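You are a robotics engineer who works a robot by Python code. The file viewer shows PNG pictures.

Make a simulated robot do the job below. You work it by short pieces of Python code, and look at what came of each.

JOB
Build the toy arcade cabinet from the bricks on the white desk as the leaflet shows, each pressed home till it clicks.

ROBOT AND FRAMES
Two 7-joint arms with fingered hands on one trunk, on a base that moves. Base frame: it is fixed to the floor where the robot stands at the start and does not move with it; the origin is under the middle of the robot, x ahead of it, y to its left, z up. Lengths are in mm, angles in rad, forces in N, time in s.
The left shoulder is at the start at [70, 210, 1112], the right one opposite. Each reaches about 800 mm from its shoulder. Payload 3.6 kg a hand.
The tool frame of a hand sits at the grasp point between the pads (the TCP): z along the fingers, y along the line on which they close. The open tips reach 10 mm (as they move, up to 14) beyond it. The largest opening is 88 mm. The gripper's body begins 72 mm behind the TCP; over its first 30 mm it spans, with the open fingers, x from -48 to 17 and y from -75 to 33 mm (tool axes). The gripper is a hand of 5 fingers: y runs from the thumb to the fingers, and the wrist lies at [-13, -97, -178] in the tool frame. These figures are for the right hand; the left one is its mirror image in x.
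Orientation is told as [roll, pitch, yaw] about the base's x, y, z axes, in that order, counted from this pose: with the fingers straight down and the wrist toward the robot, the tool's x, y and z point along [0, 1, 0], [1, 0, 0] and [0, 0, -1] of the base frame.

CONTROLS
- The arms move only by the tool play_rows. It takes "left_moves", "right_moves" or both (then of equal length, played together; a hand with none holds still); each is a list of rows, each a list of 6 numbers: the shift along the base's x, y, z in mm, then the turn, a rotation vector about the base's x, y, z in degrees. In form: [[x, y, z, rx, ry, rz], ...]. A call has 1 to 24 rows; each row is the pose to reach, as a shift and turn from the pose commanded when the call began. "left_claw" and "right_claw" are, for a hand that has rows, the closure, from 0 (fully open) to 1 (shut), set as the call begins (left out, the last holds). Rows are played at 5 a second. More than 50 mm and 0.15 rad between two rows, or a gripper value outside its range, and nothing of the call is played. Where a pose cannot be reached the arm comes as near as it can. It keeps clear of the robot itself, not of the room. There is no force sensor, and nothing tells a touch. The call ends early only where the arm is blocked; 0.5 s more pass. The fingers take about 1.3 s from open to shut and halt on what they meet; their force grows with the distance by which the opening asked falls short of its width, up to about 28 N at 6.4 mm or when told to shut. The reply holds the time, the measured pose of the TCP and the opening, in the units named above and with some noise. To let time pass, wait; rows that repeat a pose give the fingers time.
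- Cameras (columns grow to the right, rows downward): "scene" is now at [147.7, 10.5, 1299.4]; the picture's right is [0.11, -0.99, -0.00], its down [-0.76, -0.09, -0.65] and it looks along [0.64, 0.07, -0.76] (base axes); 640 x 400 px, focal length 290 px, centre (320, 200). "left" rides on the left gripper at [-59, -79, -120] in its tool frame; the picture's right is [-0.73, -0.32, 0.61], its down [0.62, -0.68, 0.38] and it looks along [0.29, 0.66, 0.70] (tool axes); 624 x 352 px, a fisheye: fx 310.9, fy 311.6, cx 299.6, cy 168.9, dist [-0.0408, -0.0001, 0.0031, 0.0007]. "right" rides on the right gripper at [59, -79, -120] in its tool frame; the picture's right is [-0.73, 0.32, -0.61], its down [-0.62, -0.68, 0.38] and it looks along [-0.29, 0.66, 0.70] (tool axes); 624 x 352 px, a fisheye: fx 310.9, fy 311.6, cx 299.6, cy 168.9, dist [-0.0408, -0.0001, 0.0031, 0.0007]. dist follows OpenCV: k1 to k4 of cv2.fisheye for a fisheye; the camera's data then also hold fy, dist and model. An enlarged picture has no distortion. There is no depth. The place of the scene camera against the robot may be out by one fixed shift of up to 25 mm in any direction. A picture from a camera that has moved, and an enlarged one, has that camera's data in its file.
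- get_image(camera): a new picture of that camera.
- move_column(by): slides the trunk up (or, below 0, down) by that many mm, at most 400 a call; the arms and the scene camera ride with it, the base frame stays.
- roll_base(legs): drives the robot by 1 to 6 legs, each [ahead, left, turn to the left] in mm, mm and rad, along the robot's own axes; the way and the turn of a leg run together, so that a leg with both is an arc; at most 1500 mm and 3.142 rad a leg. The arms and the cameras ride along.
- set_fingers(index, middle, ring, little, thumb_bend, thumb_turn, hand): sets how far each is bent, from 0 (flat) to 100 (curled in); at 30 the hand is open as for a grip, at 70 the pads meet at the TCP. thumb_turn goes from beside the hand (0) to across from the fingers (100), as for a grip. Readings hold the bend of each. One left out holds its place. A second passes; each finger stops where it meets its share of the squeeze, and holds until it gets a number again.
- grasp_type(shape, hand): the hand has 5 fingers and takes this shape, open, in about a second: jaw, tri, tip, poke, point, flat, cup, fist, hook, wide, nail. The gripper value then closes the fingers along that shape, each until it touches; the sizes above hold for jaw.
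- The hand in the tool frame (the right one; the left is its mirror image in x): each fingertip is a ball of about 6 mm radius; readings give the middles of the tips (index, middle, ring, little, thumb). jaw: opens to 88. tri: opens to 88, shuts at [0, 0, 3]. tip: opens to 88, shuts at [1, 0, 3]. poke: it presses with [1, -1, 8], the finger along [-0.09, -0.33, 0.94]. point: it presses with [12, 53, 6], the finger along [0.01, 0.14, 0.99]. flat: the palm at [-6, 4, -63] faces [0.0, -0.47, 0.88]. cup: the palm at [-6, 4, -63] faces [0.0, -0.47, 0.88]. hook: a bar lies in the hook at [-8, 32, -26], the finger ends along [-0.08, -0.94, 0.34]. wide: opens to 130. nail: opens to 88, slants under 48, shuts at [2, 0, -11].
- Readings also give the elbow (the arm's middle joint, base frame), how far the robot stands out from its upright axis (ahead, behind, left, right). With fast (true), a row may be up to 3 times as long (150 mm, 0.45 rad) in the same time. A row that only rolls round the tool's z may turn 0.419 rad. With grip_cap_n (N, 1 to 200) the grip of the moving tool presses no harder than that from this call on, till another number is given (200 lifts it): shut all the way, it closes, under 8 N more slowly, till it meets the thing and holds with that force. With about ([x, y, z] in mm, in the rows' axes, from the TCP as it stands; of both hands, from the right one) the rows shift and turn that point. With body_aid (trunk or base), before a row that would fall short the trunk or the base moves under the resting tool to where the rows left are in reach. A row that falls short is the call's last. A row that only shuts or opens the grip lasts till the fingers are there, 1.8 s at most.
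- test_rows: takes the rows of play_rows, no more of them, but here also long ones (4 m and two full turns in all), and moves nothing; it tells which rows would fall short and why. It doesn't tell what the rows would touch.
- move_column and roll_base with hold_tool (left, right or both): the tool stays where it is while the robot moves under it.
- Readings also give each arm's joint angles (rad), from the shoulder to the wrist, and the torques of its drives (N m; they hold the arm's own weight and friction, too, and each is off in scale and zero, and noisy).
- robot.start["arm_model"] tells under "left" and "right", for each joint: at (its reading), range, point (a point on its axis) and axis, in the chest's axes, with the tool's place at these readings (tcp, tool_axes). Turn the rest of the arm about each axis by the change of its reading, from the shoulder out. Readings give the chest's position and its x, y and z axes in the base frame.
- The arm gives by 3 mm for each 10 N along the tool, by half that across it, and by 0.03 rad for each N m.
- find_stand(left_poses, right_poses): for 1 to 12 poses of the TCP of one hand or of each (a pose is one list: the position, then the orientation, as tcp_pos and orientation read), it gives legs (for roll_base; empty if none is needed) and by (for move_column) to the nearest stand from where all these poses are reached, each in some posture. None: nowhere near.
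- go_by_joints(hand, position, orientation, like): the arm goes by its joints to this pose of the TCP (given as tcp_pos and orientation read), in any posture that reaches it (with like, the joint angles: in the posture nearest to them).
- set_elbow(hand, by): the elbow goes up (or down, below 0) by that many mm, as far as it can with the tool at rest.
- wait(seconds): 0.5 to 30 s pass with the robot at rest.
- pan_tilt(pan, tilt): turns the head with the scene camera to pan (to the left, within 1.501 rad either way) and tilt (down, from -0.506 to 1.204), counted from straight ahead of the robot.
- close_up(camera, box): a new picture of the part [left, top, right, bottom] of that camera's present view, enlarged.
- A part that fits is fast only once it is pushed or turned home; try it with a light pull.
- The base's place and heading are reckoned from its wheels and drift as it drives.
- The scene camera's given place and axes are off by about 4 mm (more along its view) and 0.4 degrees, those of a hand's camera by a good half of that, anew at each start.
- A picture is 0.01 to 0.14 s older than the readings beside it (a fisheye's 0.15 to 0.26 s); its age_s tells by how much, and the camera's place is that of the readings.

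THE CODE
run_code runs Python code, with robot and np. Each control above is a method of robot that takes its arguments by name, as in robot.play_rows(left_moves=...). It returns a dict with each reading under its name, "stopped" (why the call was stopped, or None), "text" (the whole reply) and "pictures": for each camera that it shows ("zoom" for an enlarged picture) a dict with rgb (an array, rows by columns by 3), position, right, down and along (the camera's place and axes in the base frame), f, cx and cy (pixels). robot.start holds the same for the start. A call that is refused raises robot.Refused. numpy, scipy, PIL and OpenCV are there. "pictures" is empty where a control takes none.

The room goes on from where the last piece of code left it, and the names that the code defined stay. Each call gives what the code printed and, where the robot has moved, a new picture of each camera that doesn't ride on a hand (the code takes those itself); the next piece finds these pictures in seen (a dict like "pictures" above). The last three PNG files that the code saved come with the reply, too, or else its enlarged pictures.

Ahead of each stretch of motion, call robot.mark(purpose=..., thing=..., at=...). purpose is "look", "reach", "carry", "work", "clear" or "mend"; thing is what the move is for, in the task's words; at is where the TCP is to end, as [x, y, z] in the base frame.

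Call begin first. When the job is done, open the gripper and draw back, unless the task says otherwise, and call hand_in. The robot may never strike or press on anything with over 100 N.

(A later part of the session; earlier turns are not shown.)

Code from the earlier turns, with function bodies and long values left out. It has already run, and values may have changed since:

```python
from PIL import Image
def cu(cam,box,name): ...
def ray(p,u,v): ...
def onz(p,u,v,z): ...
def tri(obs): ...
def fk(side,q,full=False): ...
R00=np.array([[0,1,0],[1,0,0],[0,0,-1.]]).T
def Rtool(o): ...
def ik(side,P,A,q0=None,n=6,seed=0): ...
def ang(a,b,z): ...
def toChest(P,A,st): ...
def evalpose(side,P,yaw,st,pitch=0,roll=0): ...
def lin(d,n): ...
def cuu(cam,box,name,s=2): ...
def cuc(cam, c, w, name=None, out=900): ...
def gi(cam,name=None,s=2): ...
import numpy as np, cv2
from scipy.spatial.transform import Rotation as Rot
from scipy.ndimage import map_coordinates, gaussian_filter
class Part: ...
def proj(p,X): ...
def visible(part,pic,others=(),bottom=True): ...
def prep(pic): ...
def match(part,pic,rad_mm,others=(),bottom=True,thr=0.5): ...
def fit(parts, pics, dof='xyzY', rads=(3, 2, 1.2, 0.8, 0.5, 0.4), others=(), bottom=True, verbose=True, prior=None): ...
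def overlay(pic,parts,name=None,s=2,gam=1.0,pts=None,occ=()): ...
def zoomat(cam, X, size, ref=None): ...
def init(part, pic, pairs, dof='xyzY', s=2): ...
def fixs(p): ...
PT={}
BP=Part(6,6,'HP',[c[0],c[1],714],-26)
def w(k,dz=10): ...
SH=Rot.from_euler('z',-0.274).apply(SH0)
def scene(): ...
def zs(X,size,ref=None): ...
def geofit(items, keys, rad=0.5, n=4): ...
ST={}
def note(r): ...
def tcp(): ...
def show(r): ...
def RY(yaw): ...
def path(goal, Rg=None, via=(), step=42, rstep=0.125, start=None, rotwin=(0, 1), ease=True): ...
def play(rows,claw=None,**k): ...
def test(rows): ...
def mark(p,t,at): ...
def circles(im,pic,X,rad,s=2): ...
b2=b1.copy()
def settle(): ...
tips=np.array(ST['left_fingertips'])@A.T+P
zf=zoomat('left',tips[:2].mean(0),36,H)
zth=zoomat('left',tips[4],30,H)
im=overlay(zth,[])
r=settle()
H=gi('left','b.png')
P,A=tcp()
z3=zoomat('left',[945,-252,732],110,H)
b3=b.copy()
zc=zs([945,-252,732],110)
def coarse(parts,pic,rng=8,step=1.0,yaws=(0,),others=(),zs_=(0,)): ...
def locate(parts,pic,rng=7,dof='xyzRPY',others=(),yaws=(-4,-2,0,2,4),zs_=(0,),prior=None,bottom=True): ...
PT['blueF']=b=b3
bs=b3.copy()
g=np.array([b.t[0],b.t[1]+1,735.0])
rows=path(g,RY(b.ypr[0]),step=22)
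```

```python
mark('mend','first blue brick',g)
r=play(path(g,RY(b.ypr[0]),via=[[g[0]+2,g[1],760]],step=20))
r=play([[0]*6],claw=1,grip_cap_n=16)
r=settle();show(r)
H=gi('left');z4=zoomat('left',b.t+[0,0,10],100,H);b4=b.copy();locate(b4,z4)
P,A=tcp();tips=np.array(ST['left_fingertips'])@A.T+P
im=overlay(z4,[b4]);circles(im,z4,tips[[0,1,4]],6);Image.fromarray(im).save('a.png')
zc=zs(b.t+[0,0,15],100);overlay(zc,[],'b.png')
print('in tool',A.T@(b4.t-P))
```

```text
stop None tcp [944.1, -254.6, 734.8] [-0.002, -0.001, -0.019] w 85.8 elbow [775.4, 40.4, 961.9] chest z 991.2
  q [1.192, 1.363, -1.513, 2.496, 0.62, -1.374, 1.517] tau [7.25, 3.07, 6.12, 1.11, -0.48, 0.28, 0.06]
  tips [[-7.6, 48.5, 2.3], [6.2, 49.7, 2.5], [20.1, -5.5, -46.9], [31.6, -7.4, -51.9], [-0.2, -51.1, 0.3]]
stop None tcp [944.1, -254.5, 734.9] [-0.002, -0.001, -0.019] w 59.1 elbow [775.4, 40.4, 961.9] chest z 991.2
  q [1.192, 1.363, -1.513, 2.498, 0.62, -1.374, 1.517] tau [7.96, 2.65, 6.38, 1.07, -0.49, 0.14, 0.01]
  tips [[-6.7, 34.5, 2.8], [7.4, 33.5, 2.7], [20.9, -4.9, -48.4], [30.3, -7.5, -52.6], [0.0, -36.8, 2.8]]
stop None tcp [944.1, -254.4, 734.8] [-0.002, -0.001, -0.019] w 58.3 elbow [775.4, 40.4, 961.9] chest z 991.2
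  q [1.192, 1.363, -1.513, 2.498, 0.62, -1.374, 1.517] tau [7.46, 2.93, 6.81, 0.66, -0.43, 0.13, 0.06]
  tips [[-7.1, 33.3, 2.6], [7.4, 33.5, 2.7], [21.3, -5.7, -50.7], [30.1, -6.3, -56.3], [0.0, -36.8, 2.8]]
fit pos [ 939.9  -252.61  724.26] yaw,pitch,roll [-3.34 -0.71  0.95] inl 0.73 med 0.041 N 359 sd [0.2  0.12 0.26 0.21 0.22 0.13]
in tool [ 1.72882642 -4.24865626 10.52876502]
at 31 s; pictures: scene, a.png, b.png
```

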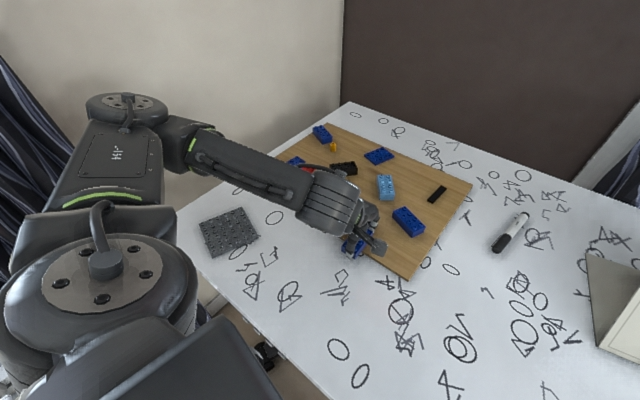

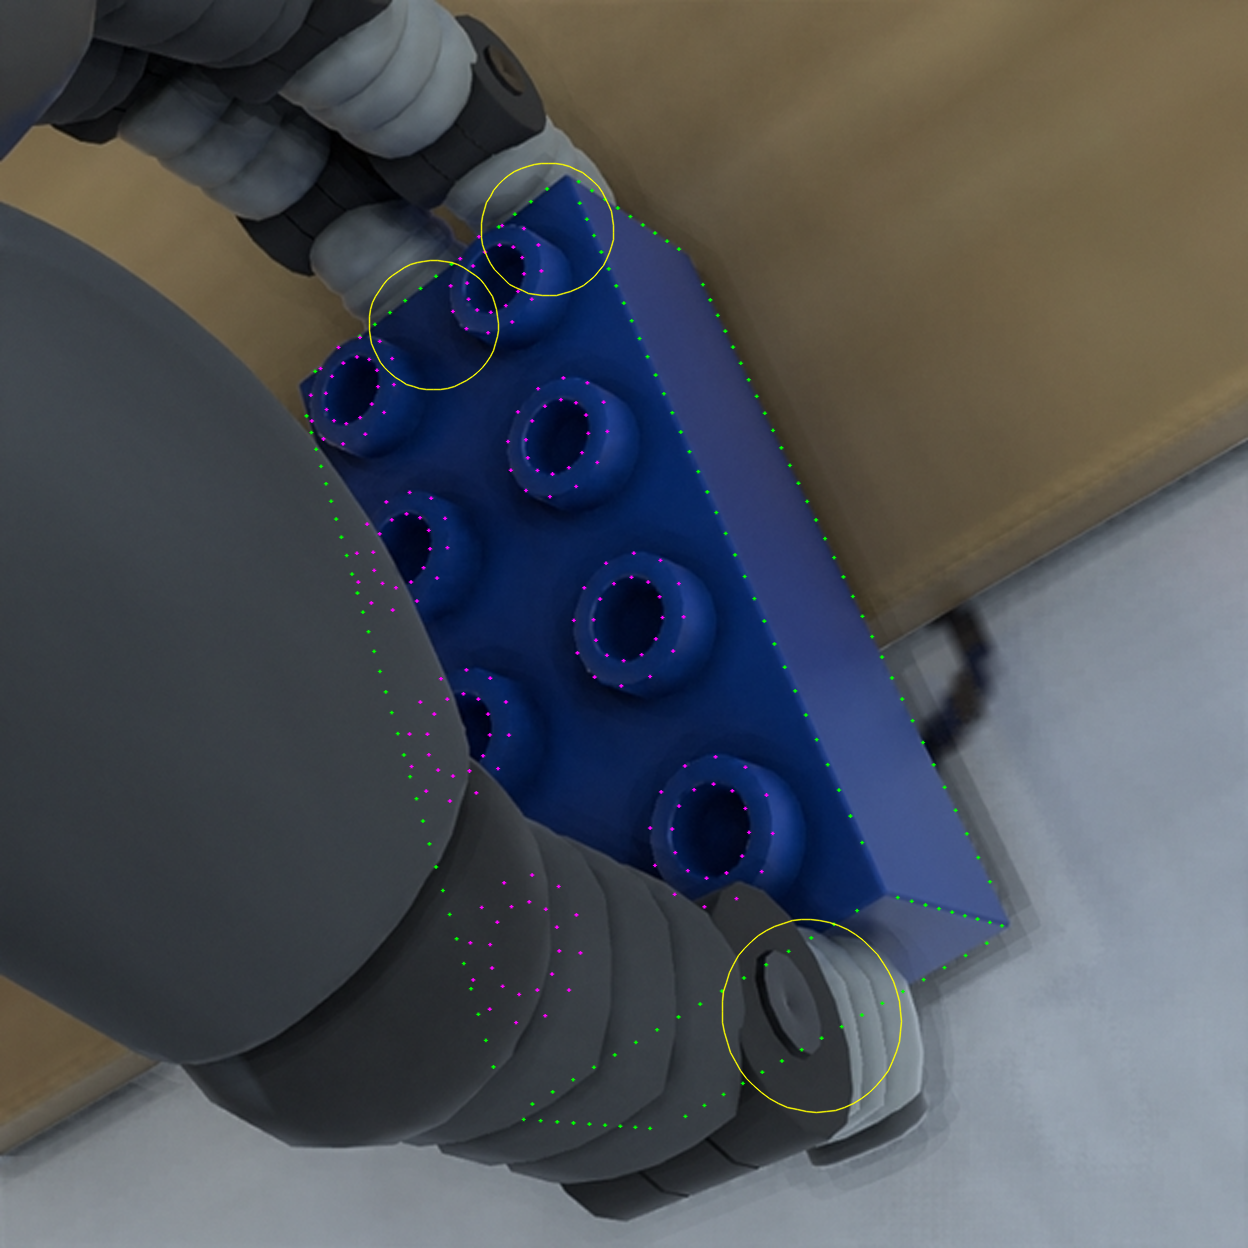

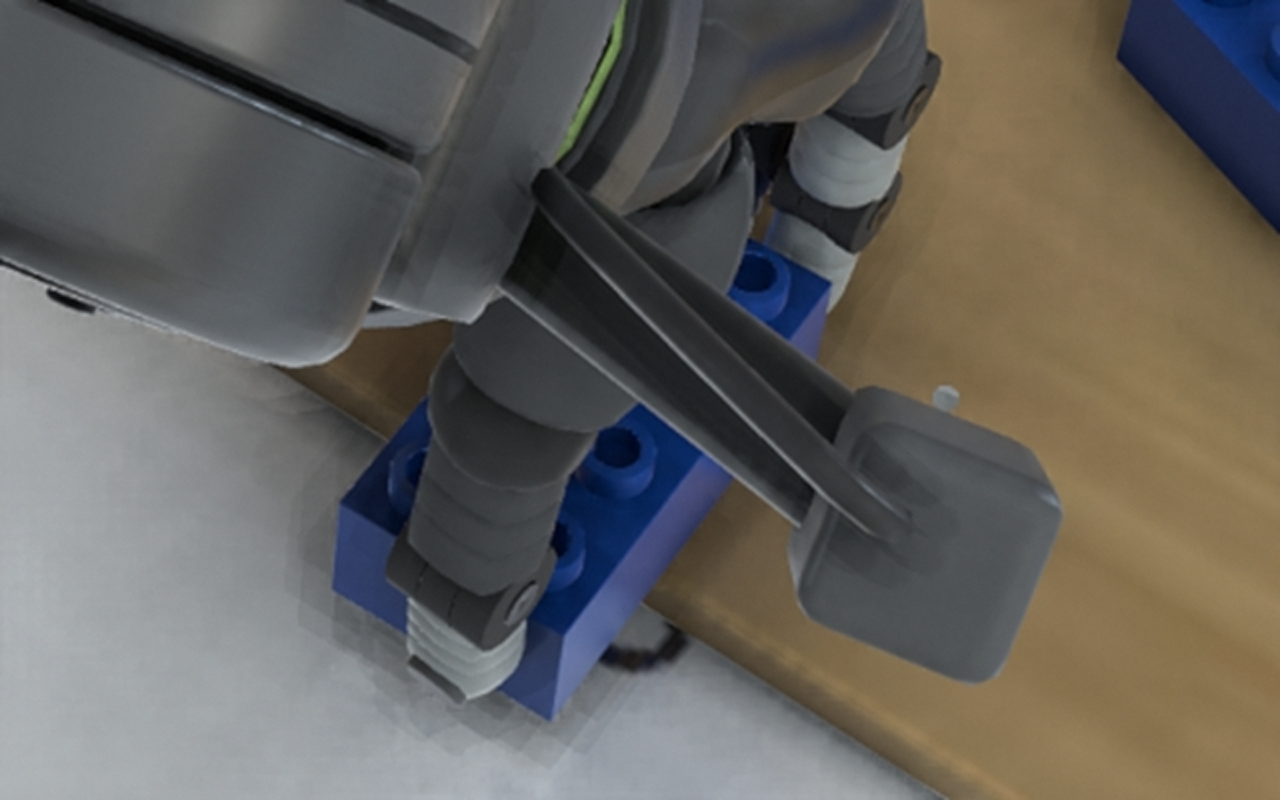

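```python
SH=SH+np.array([8,-1.8,-9.0])
S7=scene();BP.t=np.array([830,-14,718.]);zp=zs(BP.t+[0,0,8],130,S7)
locate(BP,zp,rng=10,dof='xyzY',yaws=(0,));overlay(zp,[BP],'a.png')
def inhand(part):
    P,A=tcp();return A.T@(part.t-P),A.T@part.R
def toolfor(ih,t,R):
    A=R@ih[1].T;return t-A@ih[0],A
def slot(u,v,z,rot=0): return BP.t+BP.R@np.array([u,v,z]),BP.R@Rot.from_euler('z',rot,degrees=True).as_matrix()
IH=inhand(b4)
t,R=slot(0,-16,6.4+16);g,Ag=toolfor(IH,t,R);print(g,Rot.from_matrix(Ag@R00.T).as_euler('xyz',degrees=True))
P0=tcp()[0]
for via in ([P0+[2,2,22],[935,-130,765]],[P0+[2,2,22],[900,-130,765]]):
    rows=path(g,Ag,via=via,step=38,rotwin=(0.1,0.8));print(len(rows));test(rows)
```

```text
fit pos [833.29 -13.82 712.47] yaw,pitch,roll [-26.24   0.     0.  ] inl 0.92 med 0.068 N 1094 sd [0.1  0.17 0.22 0.03]
[829.58262045 -31.358595   745.37736042] [ -1.04043452   0.68684576 -24.00643542]
12
every row is in reach
left fingertips at the last pose, as now bent (base frame): [[857.0, -51.0, 743.0], [864.0, -39.0, 743.0], [834.0, -9.0, 797.0], [837.0, 0.0, 802.0], [796.0, -16.0, 743.0]]
11
left hand would fall short: row 3, 4, 5, 6, 7, 8, 9, 10, 11 (row 3: joint 4 at its end (1 is at the shoulder); short by 22.0 mm and 0.052 rad; another posture of the arm reaches the last pose; with body_aid the robot looks for a place from which the rows are in reach)
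left fingertips at the last pose, as now bent (base frame): [[857.0, -51.0, 743.0], [864.0, -39.0, 743.0], [834.0, -9.0, 797.0], [837.0, 0.0, 802.0], [796.0, -16.0, 743.0]]
at 31 s; pictures: scene, a.png
```

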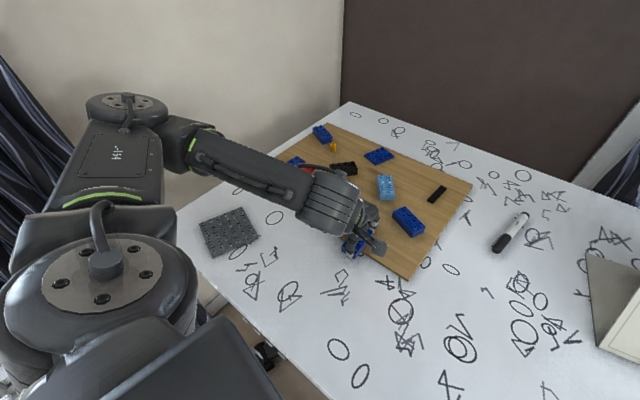

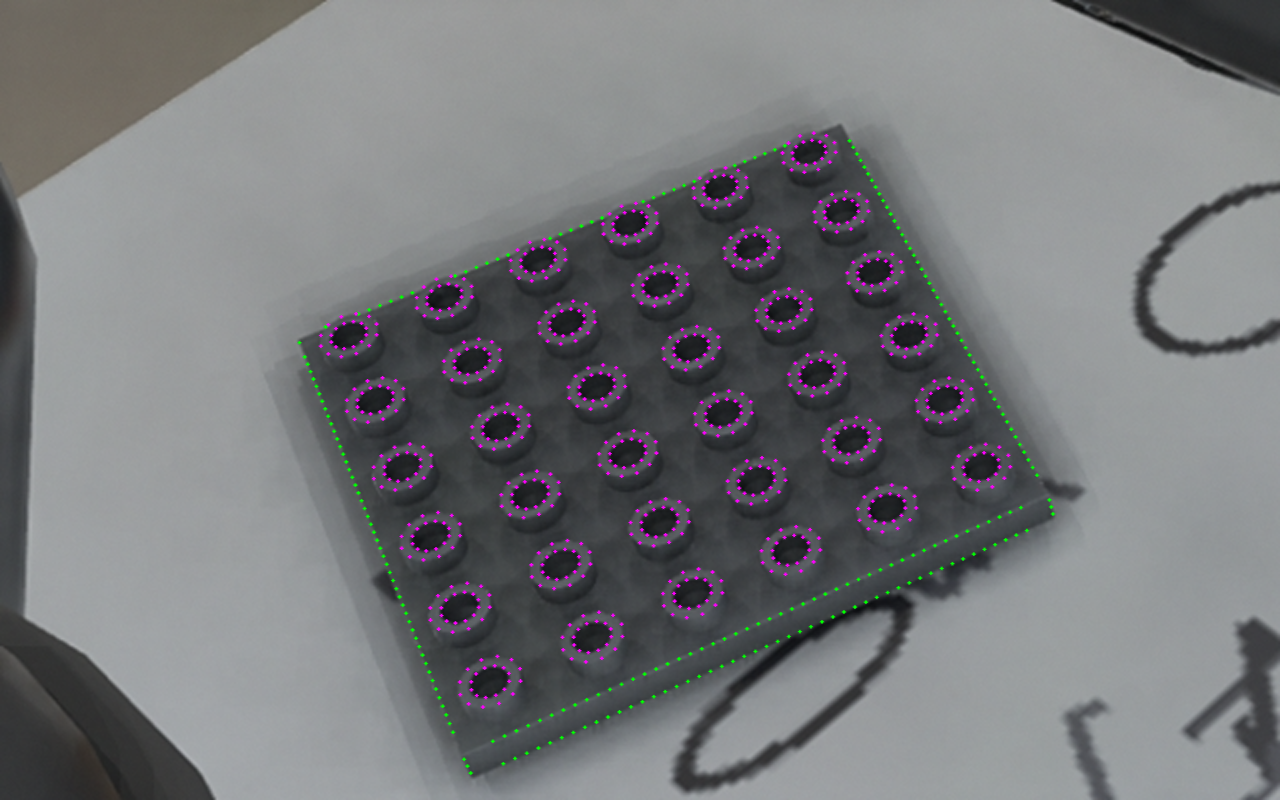

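```python
BP.t=np.array([831,-16.5,717.5]);t,R=slot(0,-16,6.4+16);g,Ag=toolfor(IH,t,R)
rows=path(g,Ag,via=[P0+[2,2,22],[935,-130,765]],step=38,rotwin=(0.1,0.8))
if test(rows):
    mark('carry','first blue brick',g)
    r=play(rows);r=settle()
    H=gi('left','b.png');P,A=tcp();print('cam in tool',A.T@(H['position']-P))
    b=b4.copy();b.t=P+A@IH[0];b.R=A@IH[1]
    z5=zoomat('left',BP.t+BP.R@[0,-20,15],135,H)
    locate(b,z5,rng=3,yaws=(0,));print('in tool',inhand(b)[0])
    locate(BP,z5,rng=7,others=[b],yaws=(0,));overlay(z5,[b,BP],'a.png')
```

```text
every row is in reach
left fingertips at the last pose, as now bent (base frame): [[855.0, -54.0, 748.0], [861.0, -41.0, 748.0], [831.0, -12.0, 802.0], [834.0, -3.0, 807.0], [794.0, -19.0, 748.0]]
stop None tcp [828.3, -32.5, 751.6] [-0.014, 0.006, -0.418] w 58.3 elbow [488.3, 54.4, 1061.3] chest z 989.2
  q [1.201, 2.414, -1.707, 2.372, 1.747, -0.49, -0.37] tau [-2.32, 3.68, 6.2, -0.75, 0.26, 0.46, 0.05]
  tips [[-7.1, 33.3, 2.6], [7.2, 34.4, 3.6], [20.7, -3.8, -54.7], [30.4, -4.9, -59.7], [0.0, -36.8, 2.8]]
cam in tool [ -58.85870889  -78.76694131 -119.86964313]
fit pos [824.76 -28.84 739.53] yaw,pitch,roll [-25.52  -0.06  -1.5 ] inl 0.73 med 0.041 N 359 sd [0.21 0.05 0.26 0.22 0.21 0.12]
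in tool [ 1.91366105 -4.53449841 11.98639063]
fit pos [831.82 -11.23 715.13] yaw,pitch,roll [-26.2    0.08   0.16] inl 0.61 med 0.077 N 779 sd [0.06 0.04 0.09 0.09 0.15 0.04]
at 34 s; pictures: scene, b.png, a.png
```

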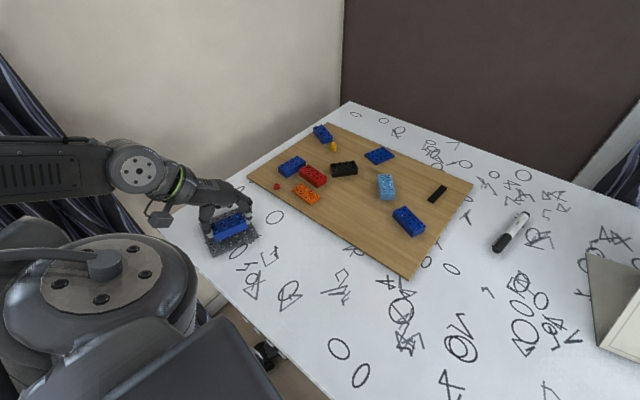

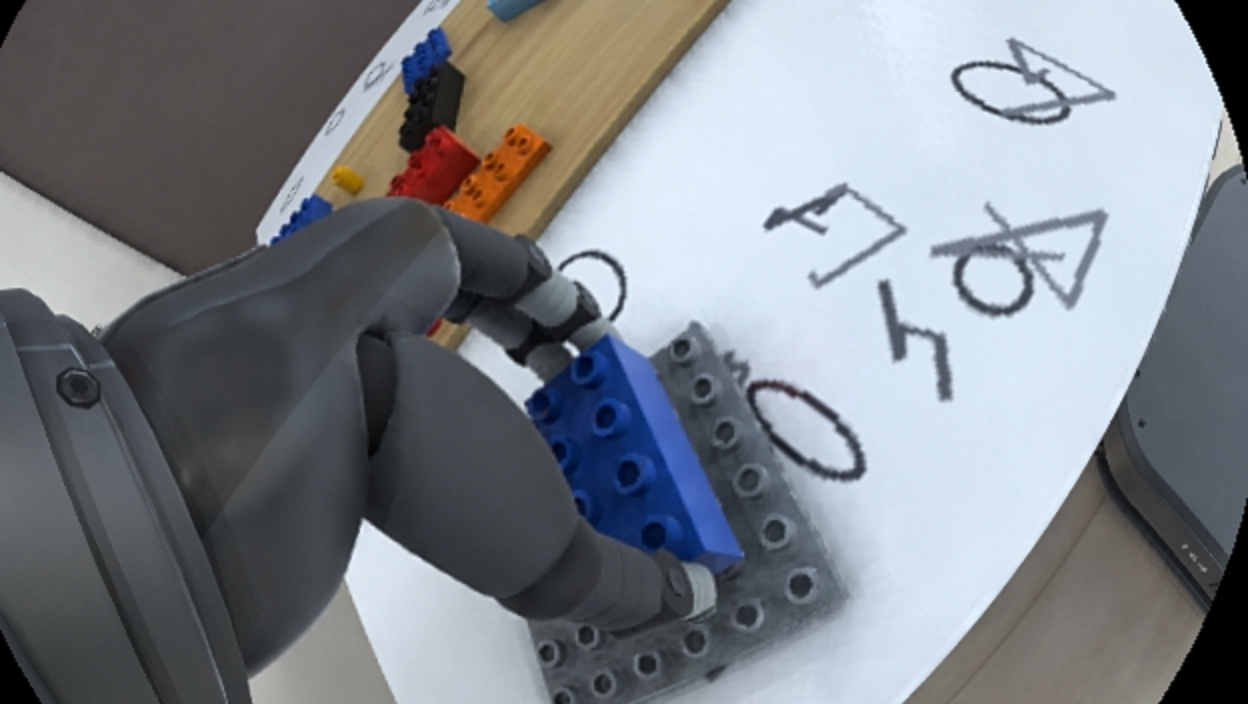

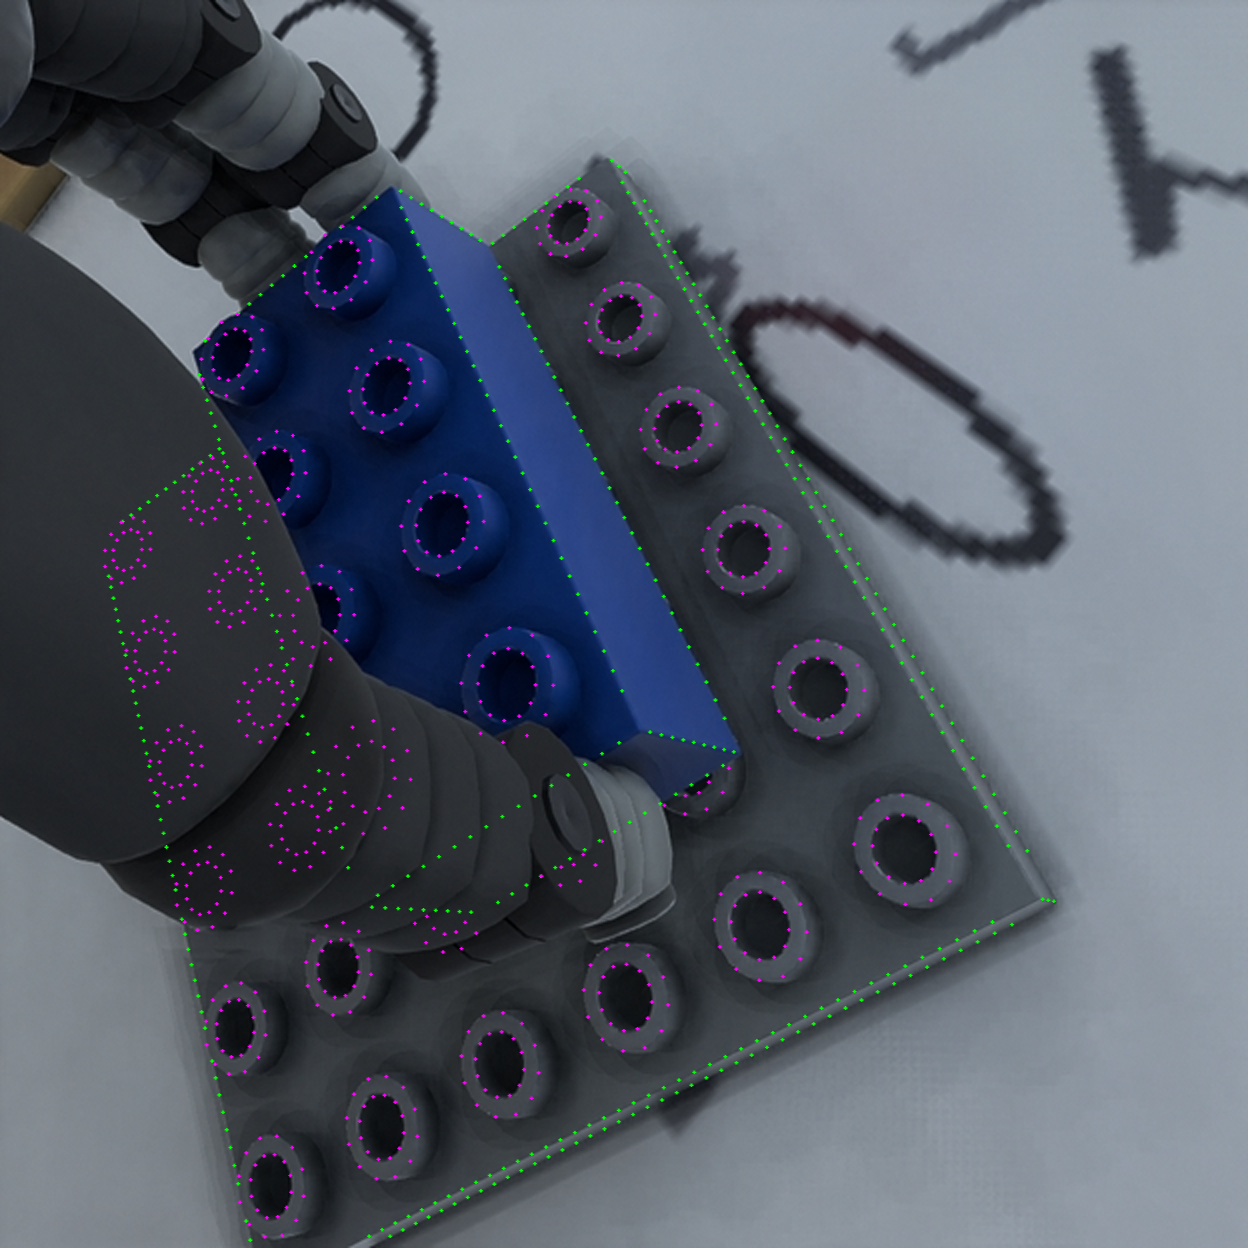

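```python
def rel(part,base,sl,label=''):
    u,v,z,rot=sl;Rs=base.R@Rot.from_euler('z',rot,degrees=True).as_matrix()
    d=base.R.T@(part.t-base.t)-[u,v,z];rv=np.degrees(Rot.from_matrix(base.R.T@part.R@Rs.T@base.R).as_rotvec())
    print(label,'off u,v,z',d.round(2),'rot about u,v,z',rv.round(2));return d,rv
SL=(0,-16,6.4,0)
rel(b,BP,SL,'hand')
SOFF=np.zeros(3)
def scenecheck(part,asm,sl,name='c.png',size=115,rng=5):
    zc=zs(asm[0].t+[0,0,(part.t[2]-asm[0].t[2]+20)/2],size)
    a2=[p.copy() for p in asm];p2=part.copy()
    for p in a2+[p2]: p.t=p.t+SOFF
    t0=asm[0].t.copy()
    coarse([p2]+a2,zc,rng,1.0)
    fit(a2,[zc],'xyzY',rads=(2,1.2,0.8,0.5),others=[p2],verbose=False)
    dz=a2[0].t-t0;p2.t=part.t+dz;zp_=p2.t.copy()
    fit(a2,[zc],'xyzRPY',rads=(0.5,),others=[p2])
    fit(p2,[zc],'xyzRPY',rads=(1.5,1.0,0.7,0.5),others=a2)
    rel(p2,a2[0],sl,'head');overlay(zc,a2+[p2],name);return zc,a2,p2
zc,a2,p2=scenecheck(b,[BP],SL)
```

```text
hand off u,v,z [ 1.4  -2.86 18.05] rot about u,v,z [-1.66 -0.14  0.68]
fit pos [833.15 -14.12 712.69] yaw,pitch,roll [-26.36  -0.33  -0.11] inl 0.70 med 0.087 N 715 sd [0.13 0.23 0.3  0.08 0.08 0.05]
fit pos [825.1  -33.02 738.84] yaw,pitch,roll [-25.58  -0.33  -2.48] inl 0.86 med 0.079 N 338 sd [0.28 0.45 0.56 0.22 0.27 0.24]
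head off u,v,z [ 1.33 -4.55 19.71] rot about u,v,z [-2.36 -0.02  0.79]
at 34 s; pictures: c.png
```

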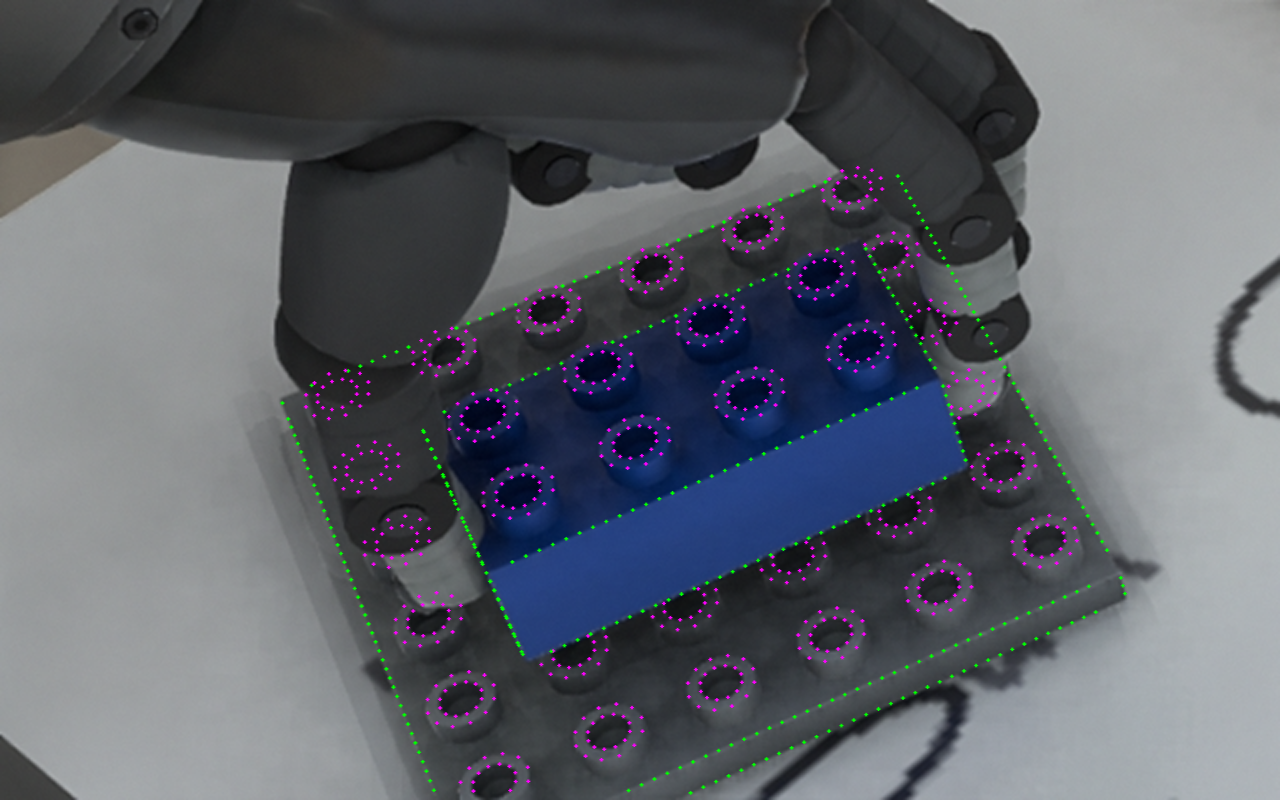

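```python
def regcam(pic,afit,aref):
    # move the camera so that the assembly as fitted in pic lands on aref
    Rr=aref.R@afit.R.T;q=dict(pic)
    q['position']=Rr@(np.array(pic['position'])-afit.t)+aref.t
    for k in('right','down','along'): q[k]=Rr@np.array(pic[k])
    return q
SOFF=a2[0].t-BP.t
def measure(part,asm,sl,rngp=2,rnga=2,size=135,look=None,head=True,pdof='xyzRPY',prior=None,names=('a.png','b.png'),hsize=115):
    global SOFF,LASTZ
    H=gi('left');c=look if look is not None else (asm[0].t+asm[0].R@[0,-16,0])*[1,1,0]+[0,0,(part.t[2]+asm[0].t[2])/2+6]
    zh=zoomat('left',c,size,H)
    zp=zoomat('left',part.t+[0,0,part.H/2],max(34,part.half.max()*2+22),H)
    locate(part,zp,rng=rngp,dof=pdof,yaws=(0,),others=asm,prior=prior)
    locate(asm,zh,rng=rnga,others=[part],yaws=(0,))
    d,rv=rel(part,asm[0],sl,'hand');pics=[zp]
    if head:
        zc=zs(asm[0].t+[0,0,(part.t[2]-asm[0].t[2]+20)/2],hsize+max(0,part.t[2]-asm[0].t[2]-30)*0.6)
        a2=[p.copy() for p in asm];p2=part.copy()
        for p in a2+[p2]: p.t=p.t+SOFF
        coarse(a2+[p2],zc,4,1.0);ta=a2[0].t.copy()
        fit(a2,[zc],'xyzY',rads=(2,1.2,0.8,0.5),others=[p2],verbose=False)
        fit(a2,[zc],'xyzRPY',rads=(0.5,),others=[p2],verbose=False,prior=[9,9,9,0.15,0.15,1])
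        SOFF=a2[0].t-asm[0].t;zc=regcam(zc,a2[0],asm[0]);zc['w']=0.7
        fit(part,[zp,zc],pdof,rads=(0.7,0.5,0.4),others=asm,prior=prior);d,rv=rel(part,asm[0],sl,'both');pics.append(zc)
        overlay(zc,asm+[part],names[1],gam=0.7)
    overlay(zh,asm+[part],names[0],gam=0.7);LASTZ=(zh,zp,pics[-1])
    return d,rv
def carrypose(part):
    # remember the part's place in the hand
    global IH;IH=inhand(part)
def follow(part):
    P,A=tcp();part.t=P+A@IH[0];part.R=A@IH[1]
def goal(sl,dz,du=0,dv=0):
    t,R=slot(sl[0]+du,sl[1]+dv,sl[2]+dz,sl[3]);return toolfor(IH,t,R)
ASM=[BP]
carrypose(b);g,Ag=goal(SL,5.8)
mark('carry','first blue brick',g)
r=play(path(g,Ag,step=7,rotwin=(0,0.7)));r=settle();follow(b)
d,rv=measure(b,ASM,SL)
```

```text
stop None tcp [826.0, -30.2, 738.8] [0.009, 0.013, -0.436] w 58.3 elbow [492.6, 55.9, 1059.7] chest z 989.2
  q [1.187, 2.393, -1.744, 2.365, 1.686, -0.45, -0.361] tau [-2.77, 3.52, 6.76, 0.04, 0.04, 0.57, 0.05]
  tips [[-7.1, 33.3, 2.6], [7.2, 34.4, 3.6], [20.7, -3.8, -54.7], [30.4, -4.9, -59.7], [0.0, -36.8, 2.8]]
fit pos [823.31 -26.9  726.93] yaw,pitch,roll [-26.61   0.09  -0.3 ] inl 0.75 med 0.037 N 359 sd [0.2  0.05 0.23 0.22 0.2  0.12]
fit pos [830.9  -12.09 714.56] yaw,pitch,roll [-26.2   -0.13  -0.03] inl 0.63 med 0.077 N 753 sd [0.06 0.04 0.09 0.09 0.14 0.05]
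hand off u,v,z [-0.24 -0.65  5.96] rot about u,v,z [-0.27  0.22 -0.41]
fit pos [822.83 -26.89 727.51] yaw,pitch,roll [-26.53   0.67  -0.32] inl 0.79 med 0.076 N 710 sd [0.07 0.05 0.09 0.17 0.15 0.1 ]
both off u,v,z [-0.68 -0.85  6.54] rot about u,v,z [-0.29  0.79 -0.32]
at 35 s; pictures: scene, b.png, a.png
```

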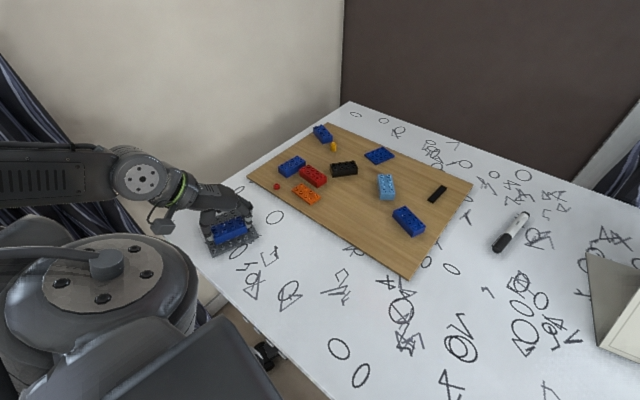

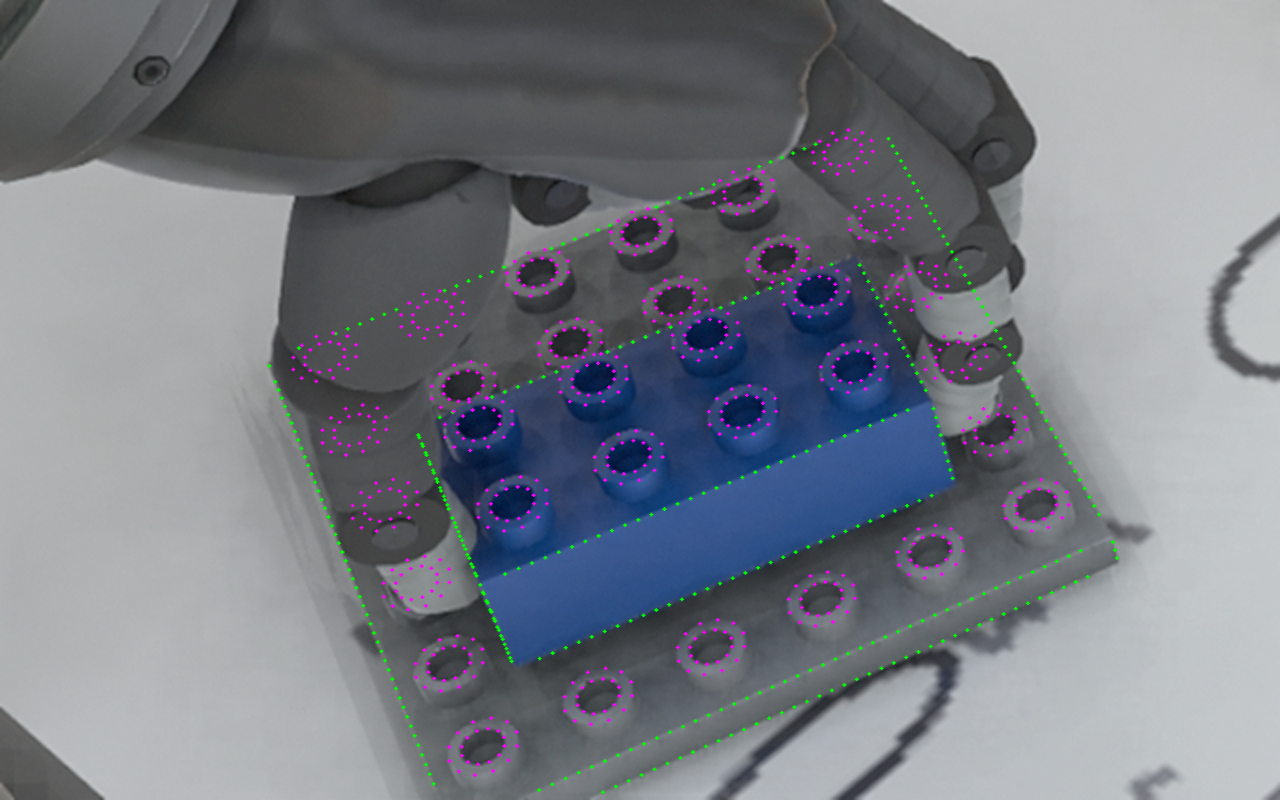

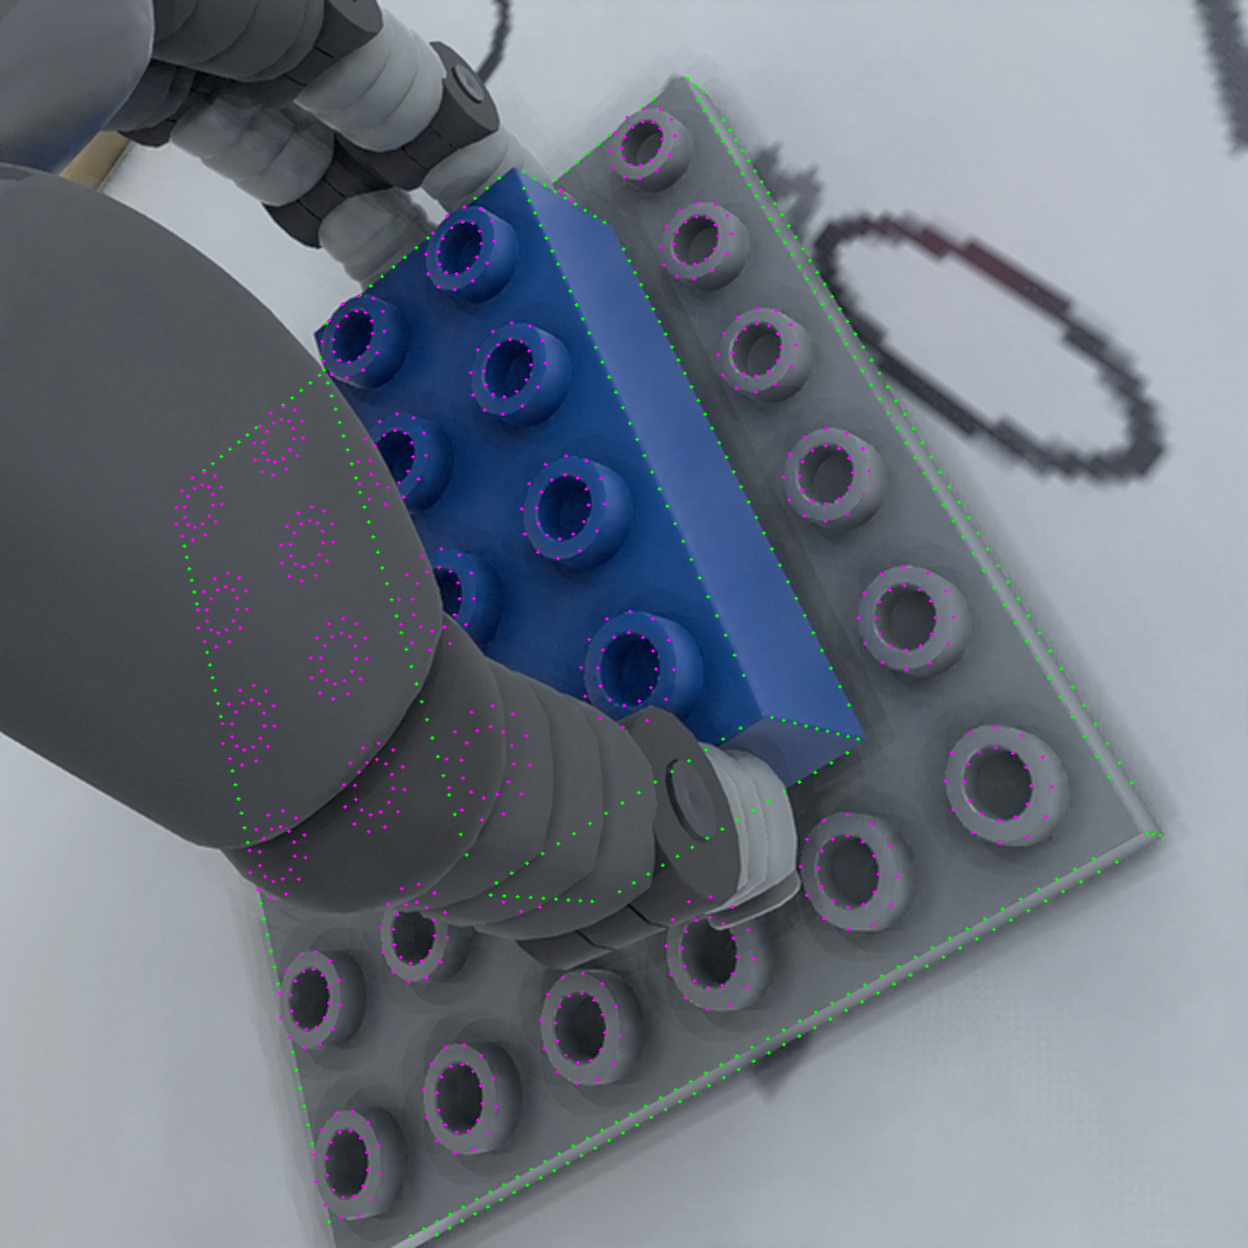

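```python
def corr_rows(part,d,rv,dzs,tilt=1.0):
    # first row corrects place and turn, then straight down by dzs
    P,A=tcp();rw=-BP.R@(np.array(rv)*[tilt,tilt,1]);Rc=Rot.from_rotvec(np.radians(rw)).as_matrix()
    sh=Rc@(P-part.t)+part.t-P-BP.R@np.array([d[0],d[1],0])
    return [list(sh+[0,0,-z])+list(rw) for z in dzs]
mark('work','first blue brick',tcp()[0]+[0,0,-8])
r=play(corr_rows(b,[-0.45,-0.75],[-0.28,0.4,-0.37],[0.8,2.5,4.5,6.5,8.0]));r=settle();show(r);follow(b)
d,rv=measure(b,ASM,SL,rngp=3)
```

```text
stop None tcp [828.4, -31.4, 734.4] [0.021, 0.007, -0.427] w 55.1 elbow [491.9, 56.4, 1060.7] chest z 988.3
  q [1.197, 2.384, -1.766, 2.367, 1.625, -0.435, -0.316] tau [-3.17, 2.47, 3.7, -0.21, 0.11, -0.22, 0.06]
  tips [[-7.1, 33.3, 2.6], [6.9, 32.5, 3.1], [20.7, -3.8, -54.7], [30.4, -4.9, -59.7], [1.3, -38.3, 2.2]]
stop None tcp [828.4, -31.4, 734.4] [0.022, 0.008, -0.428] w 55.3 elbow [493.8, 58.6, 1057.7] chest z 988.2
  q [1.197, 2.384, -1.765, 2.367, 1.627, -0.435, -0.316] tau [-3.4, 2.35, 3.03, 0.08, 0.08, -0.12, 0.04]
  tips [[-7.0, 31.3, 2.5], [6.9, 32.5, 3.1], [20.7, -3.8, -54.7], [30.4, -4.9, -59.7], [1.3, -38.3, 2.2]]
fit pos [824.14 -26.53 723.95] yaw,pitch,roll [-26.92   0.07   1.37] inl 0.75 med 0.034 N 359 sd [0.22 0.05 0.25 0.22 0.2  0.12]
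fit pos [831.31 -12.22 714.6 ] yaw,pitch,roll [-26.94  -0.11   0.06] inl 0.60 med 0.083 N 759 sd [0.06 0.05 0.09 0.08 0.13 0.05]
hand off u,v,z [0.11 0.   2.96] rot about u,v,z [1.32 0.19 0.02]
fit pos [823.79 -26.53 724.35] yaw,pitch,roll [-26.8    0.28   1.42] inl 0.84 med 0.059 N 693 sd [0.07 0.04 0.08 0.17 0.15 0.1 ]
both off u,v,z [-0.2  -0.16  3.37] rot about u,v,z [1.36 0.39 0.13]
at 37 s; pictures: scene, b.png, a.png
```

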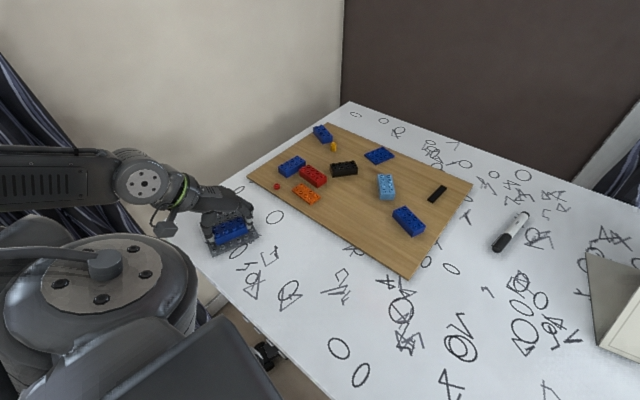

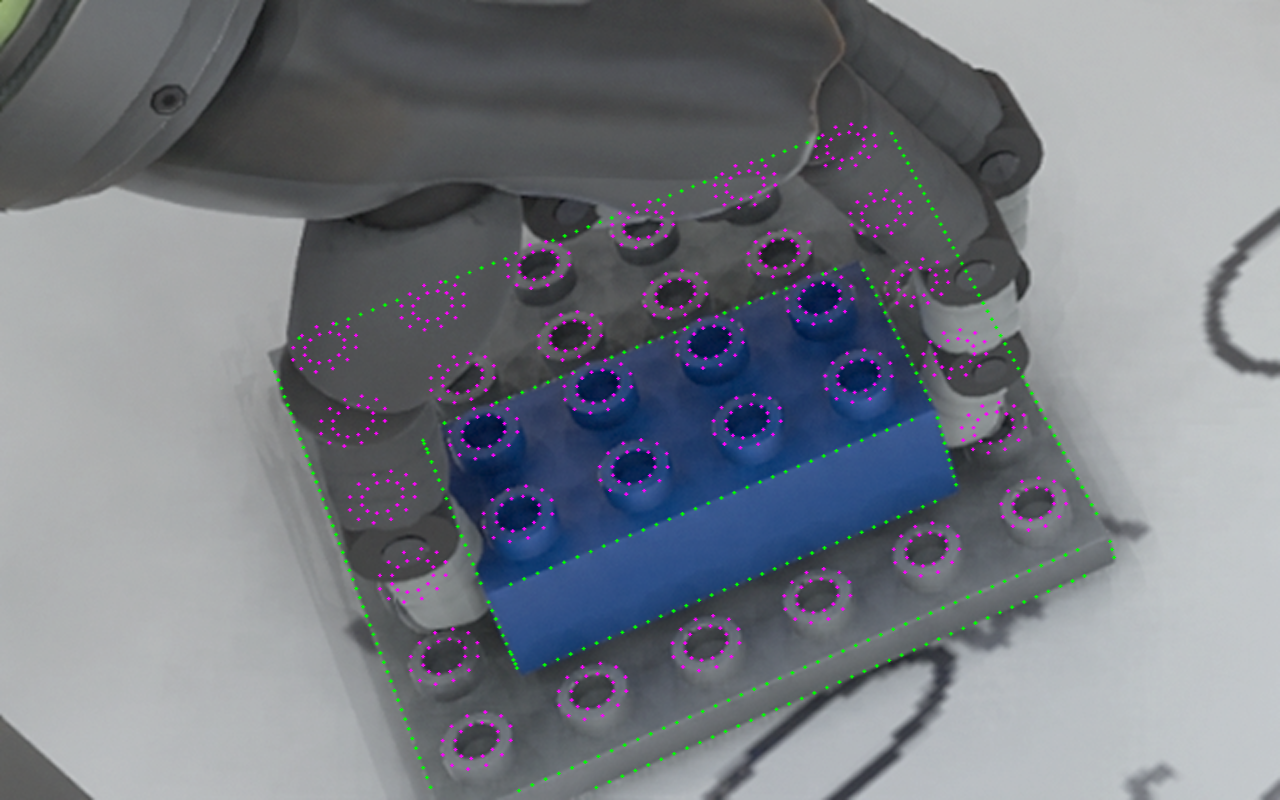

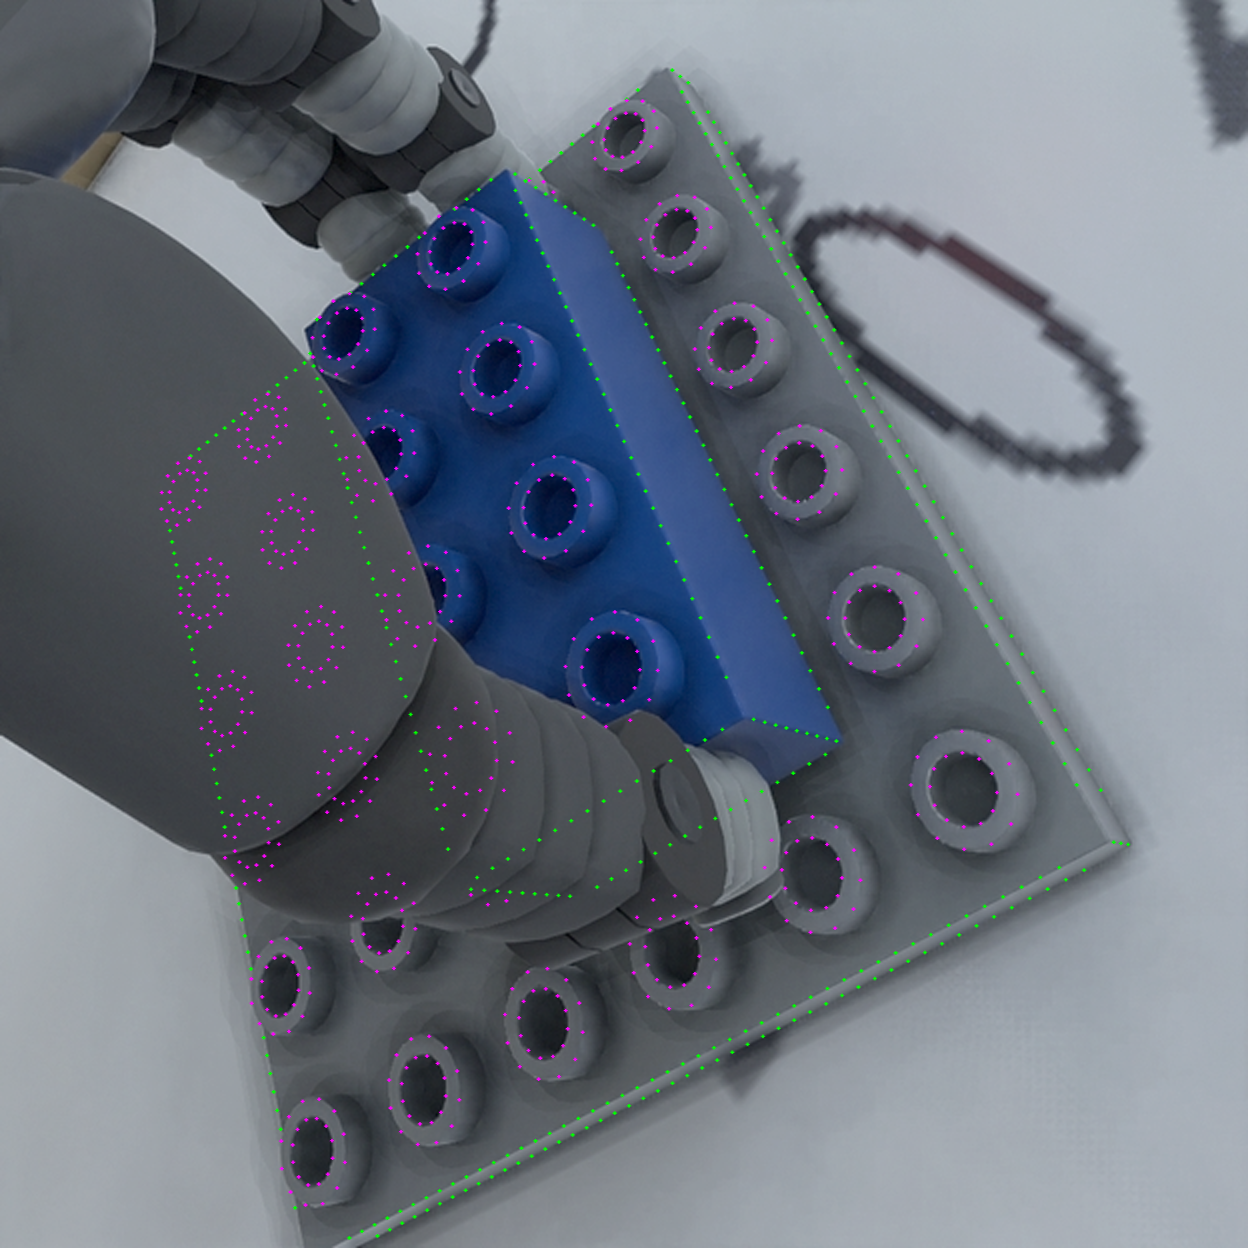

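```python
mark('work','first blue brick',tcp()[0]+[0,0,-5])
r=play([[0,0,-z,0,0,0] for z in (1.5,3,4.5,6)],claw=1,grip_cap_n=28);r=settle();show(r);follow(b)
d,rv=measure(b,ASM,SL,rngp=3)
```

```text
stop None tcp [827.7, -31.7, 732.1] [0.023, 0.006, -0.429] w 52.5 elbow [495.2, 57.2, 1057.7] chest z 990.1
  q [1.194, 2.375, -1.777, 2.365, 1.607, -0.421, -0.307] tau [-5.7, 1.67, 1.25, -1.34, -0.31, -0.96, -0.04]
  tips [[-5.6, 32.1, 2.4], [7.2, 31.6, 3.1], [20.7, -3.8, -54.7], [30.4, -4.9, -59.7], [1.3, -38.3, 2.2]]
stop None tcp [827.9, -31.6, 732.0] [0.023, 0.006, -0.428] w 52.3 elbow [499.6, 59.5, 1057.9] chest z 990.0
  q [1.192, 2.375, -1.777, 2.365, 1.604, -0.421, -0.302] tau [-5.68, 2.15, 1.01, -1.01, -0.3, -0.96, 0.0]
  tips [[-5.6, 32.1, 2.4], [7.3, 32.5, 2.3], [20.7, -3.8, -54.7], [30.4, -4.9, -59.7], [1.3, -38.3, 2.2]]
fit pos [824.1  -26.53 723.26] yaw,pitch,roll [-26.88  -0.     7.56] inl 0.74 med 0.060 N 359 sd [0.21 0.06 0.24 0.24 0.21 0.13]
fit pos [831.22 -12.49 715.08] yaw,pitch,roll [-2.695e+01 -1.700e-01 -1.000e-02] inl 0.59 med 0.085 N 770 sd [0.06 0.05 0.09 0.08 0.14 0.05]
hand off u,v,z [0.04 0.26 1.77] rot about u,v,z [7.57 0.17 0.06]
fit pos [823.87 -26.58 723.48] yaw,pitch,roll [-26.78   0.08   7.42] inl 0.83 med 0.062 N 700 sd [0.07 0.05 0.08 0.18 0.15 0.1 ]
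both off u,v,z [-0.13  0.11  2.  ] rot about u,v,z [7.43 0.26 0.15]
at 39 s; pictures: scene, b.png, a.png
```

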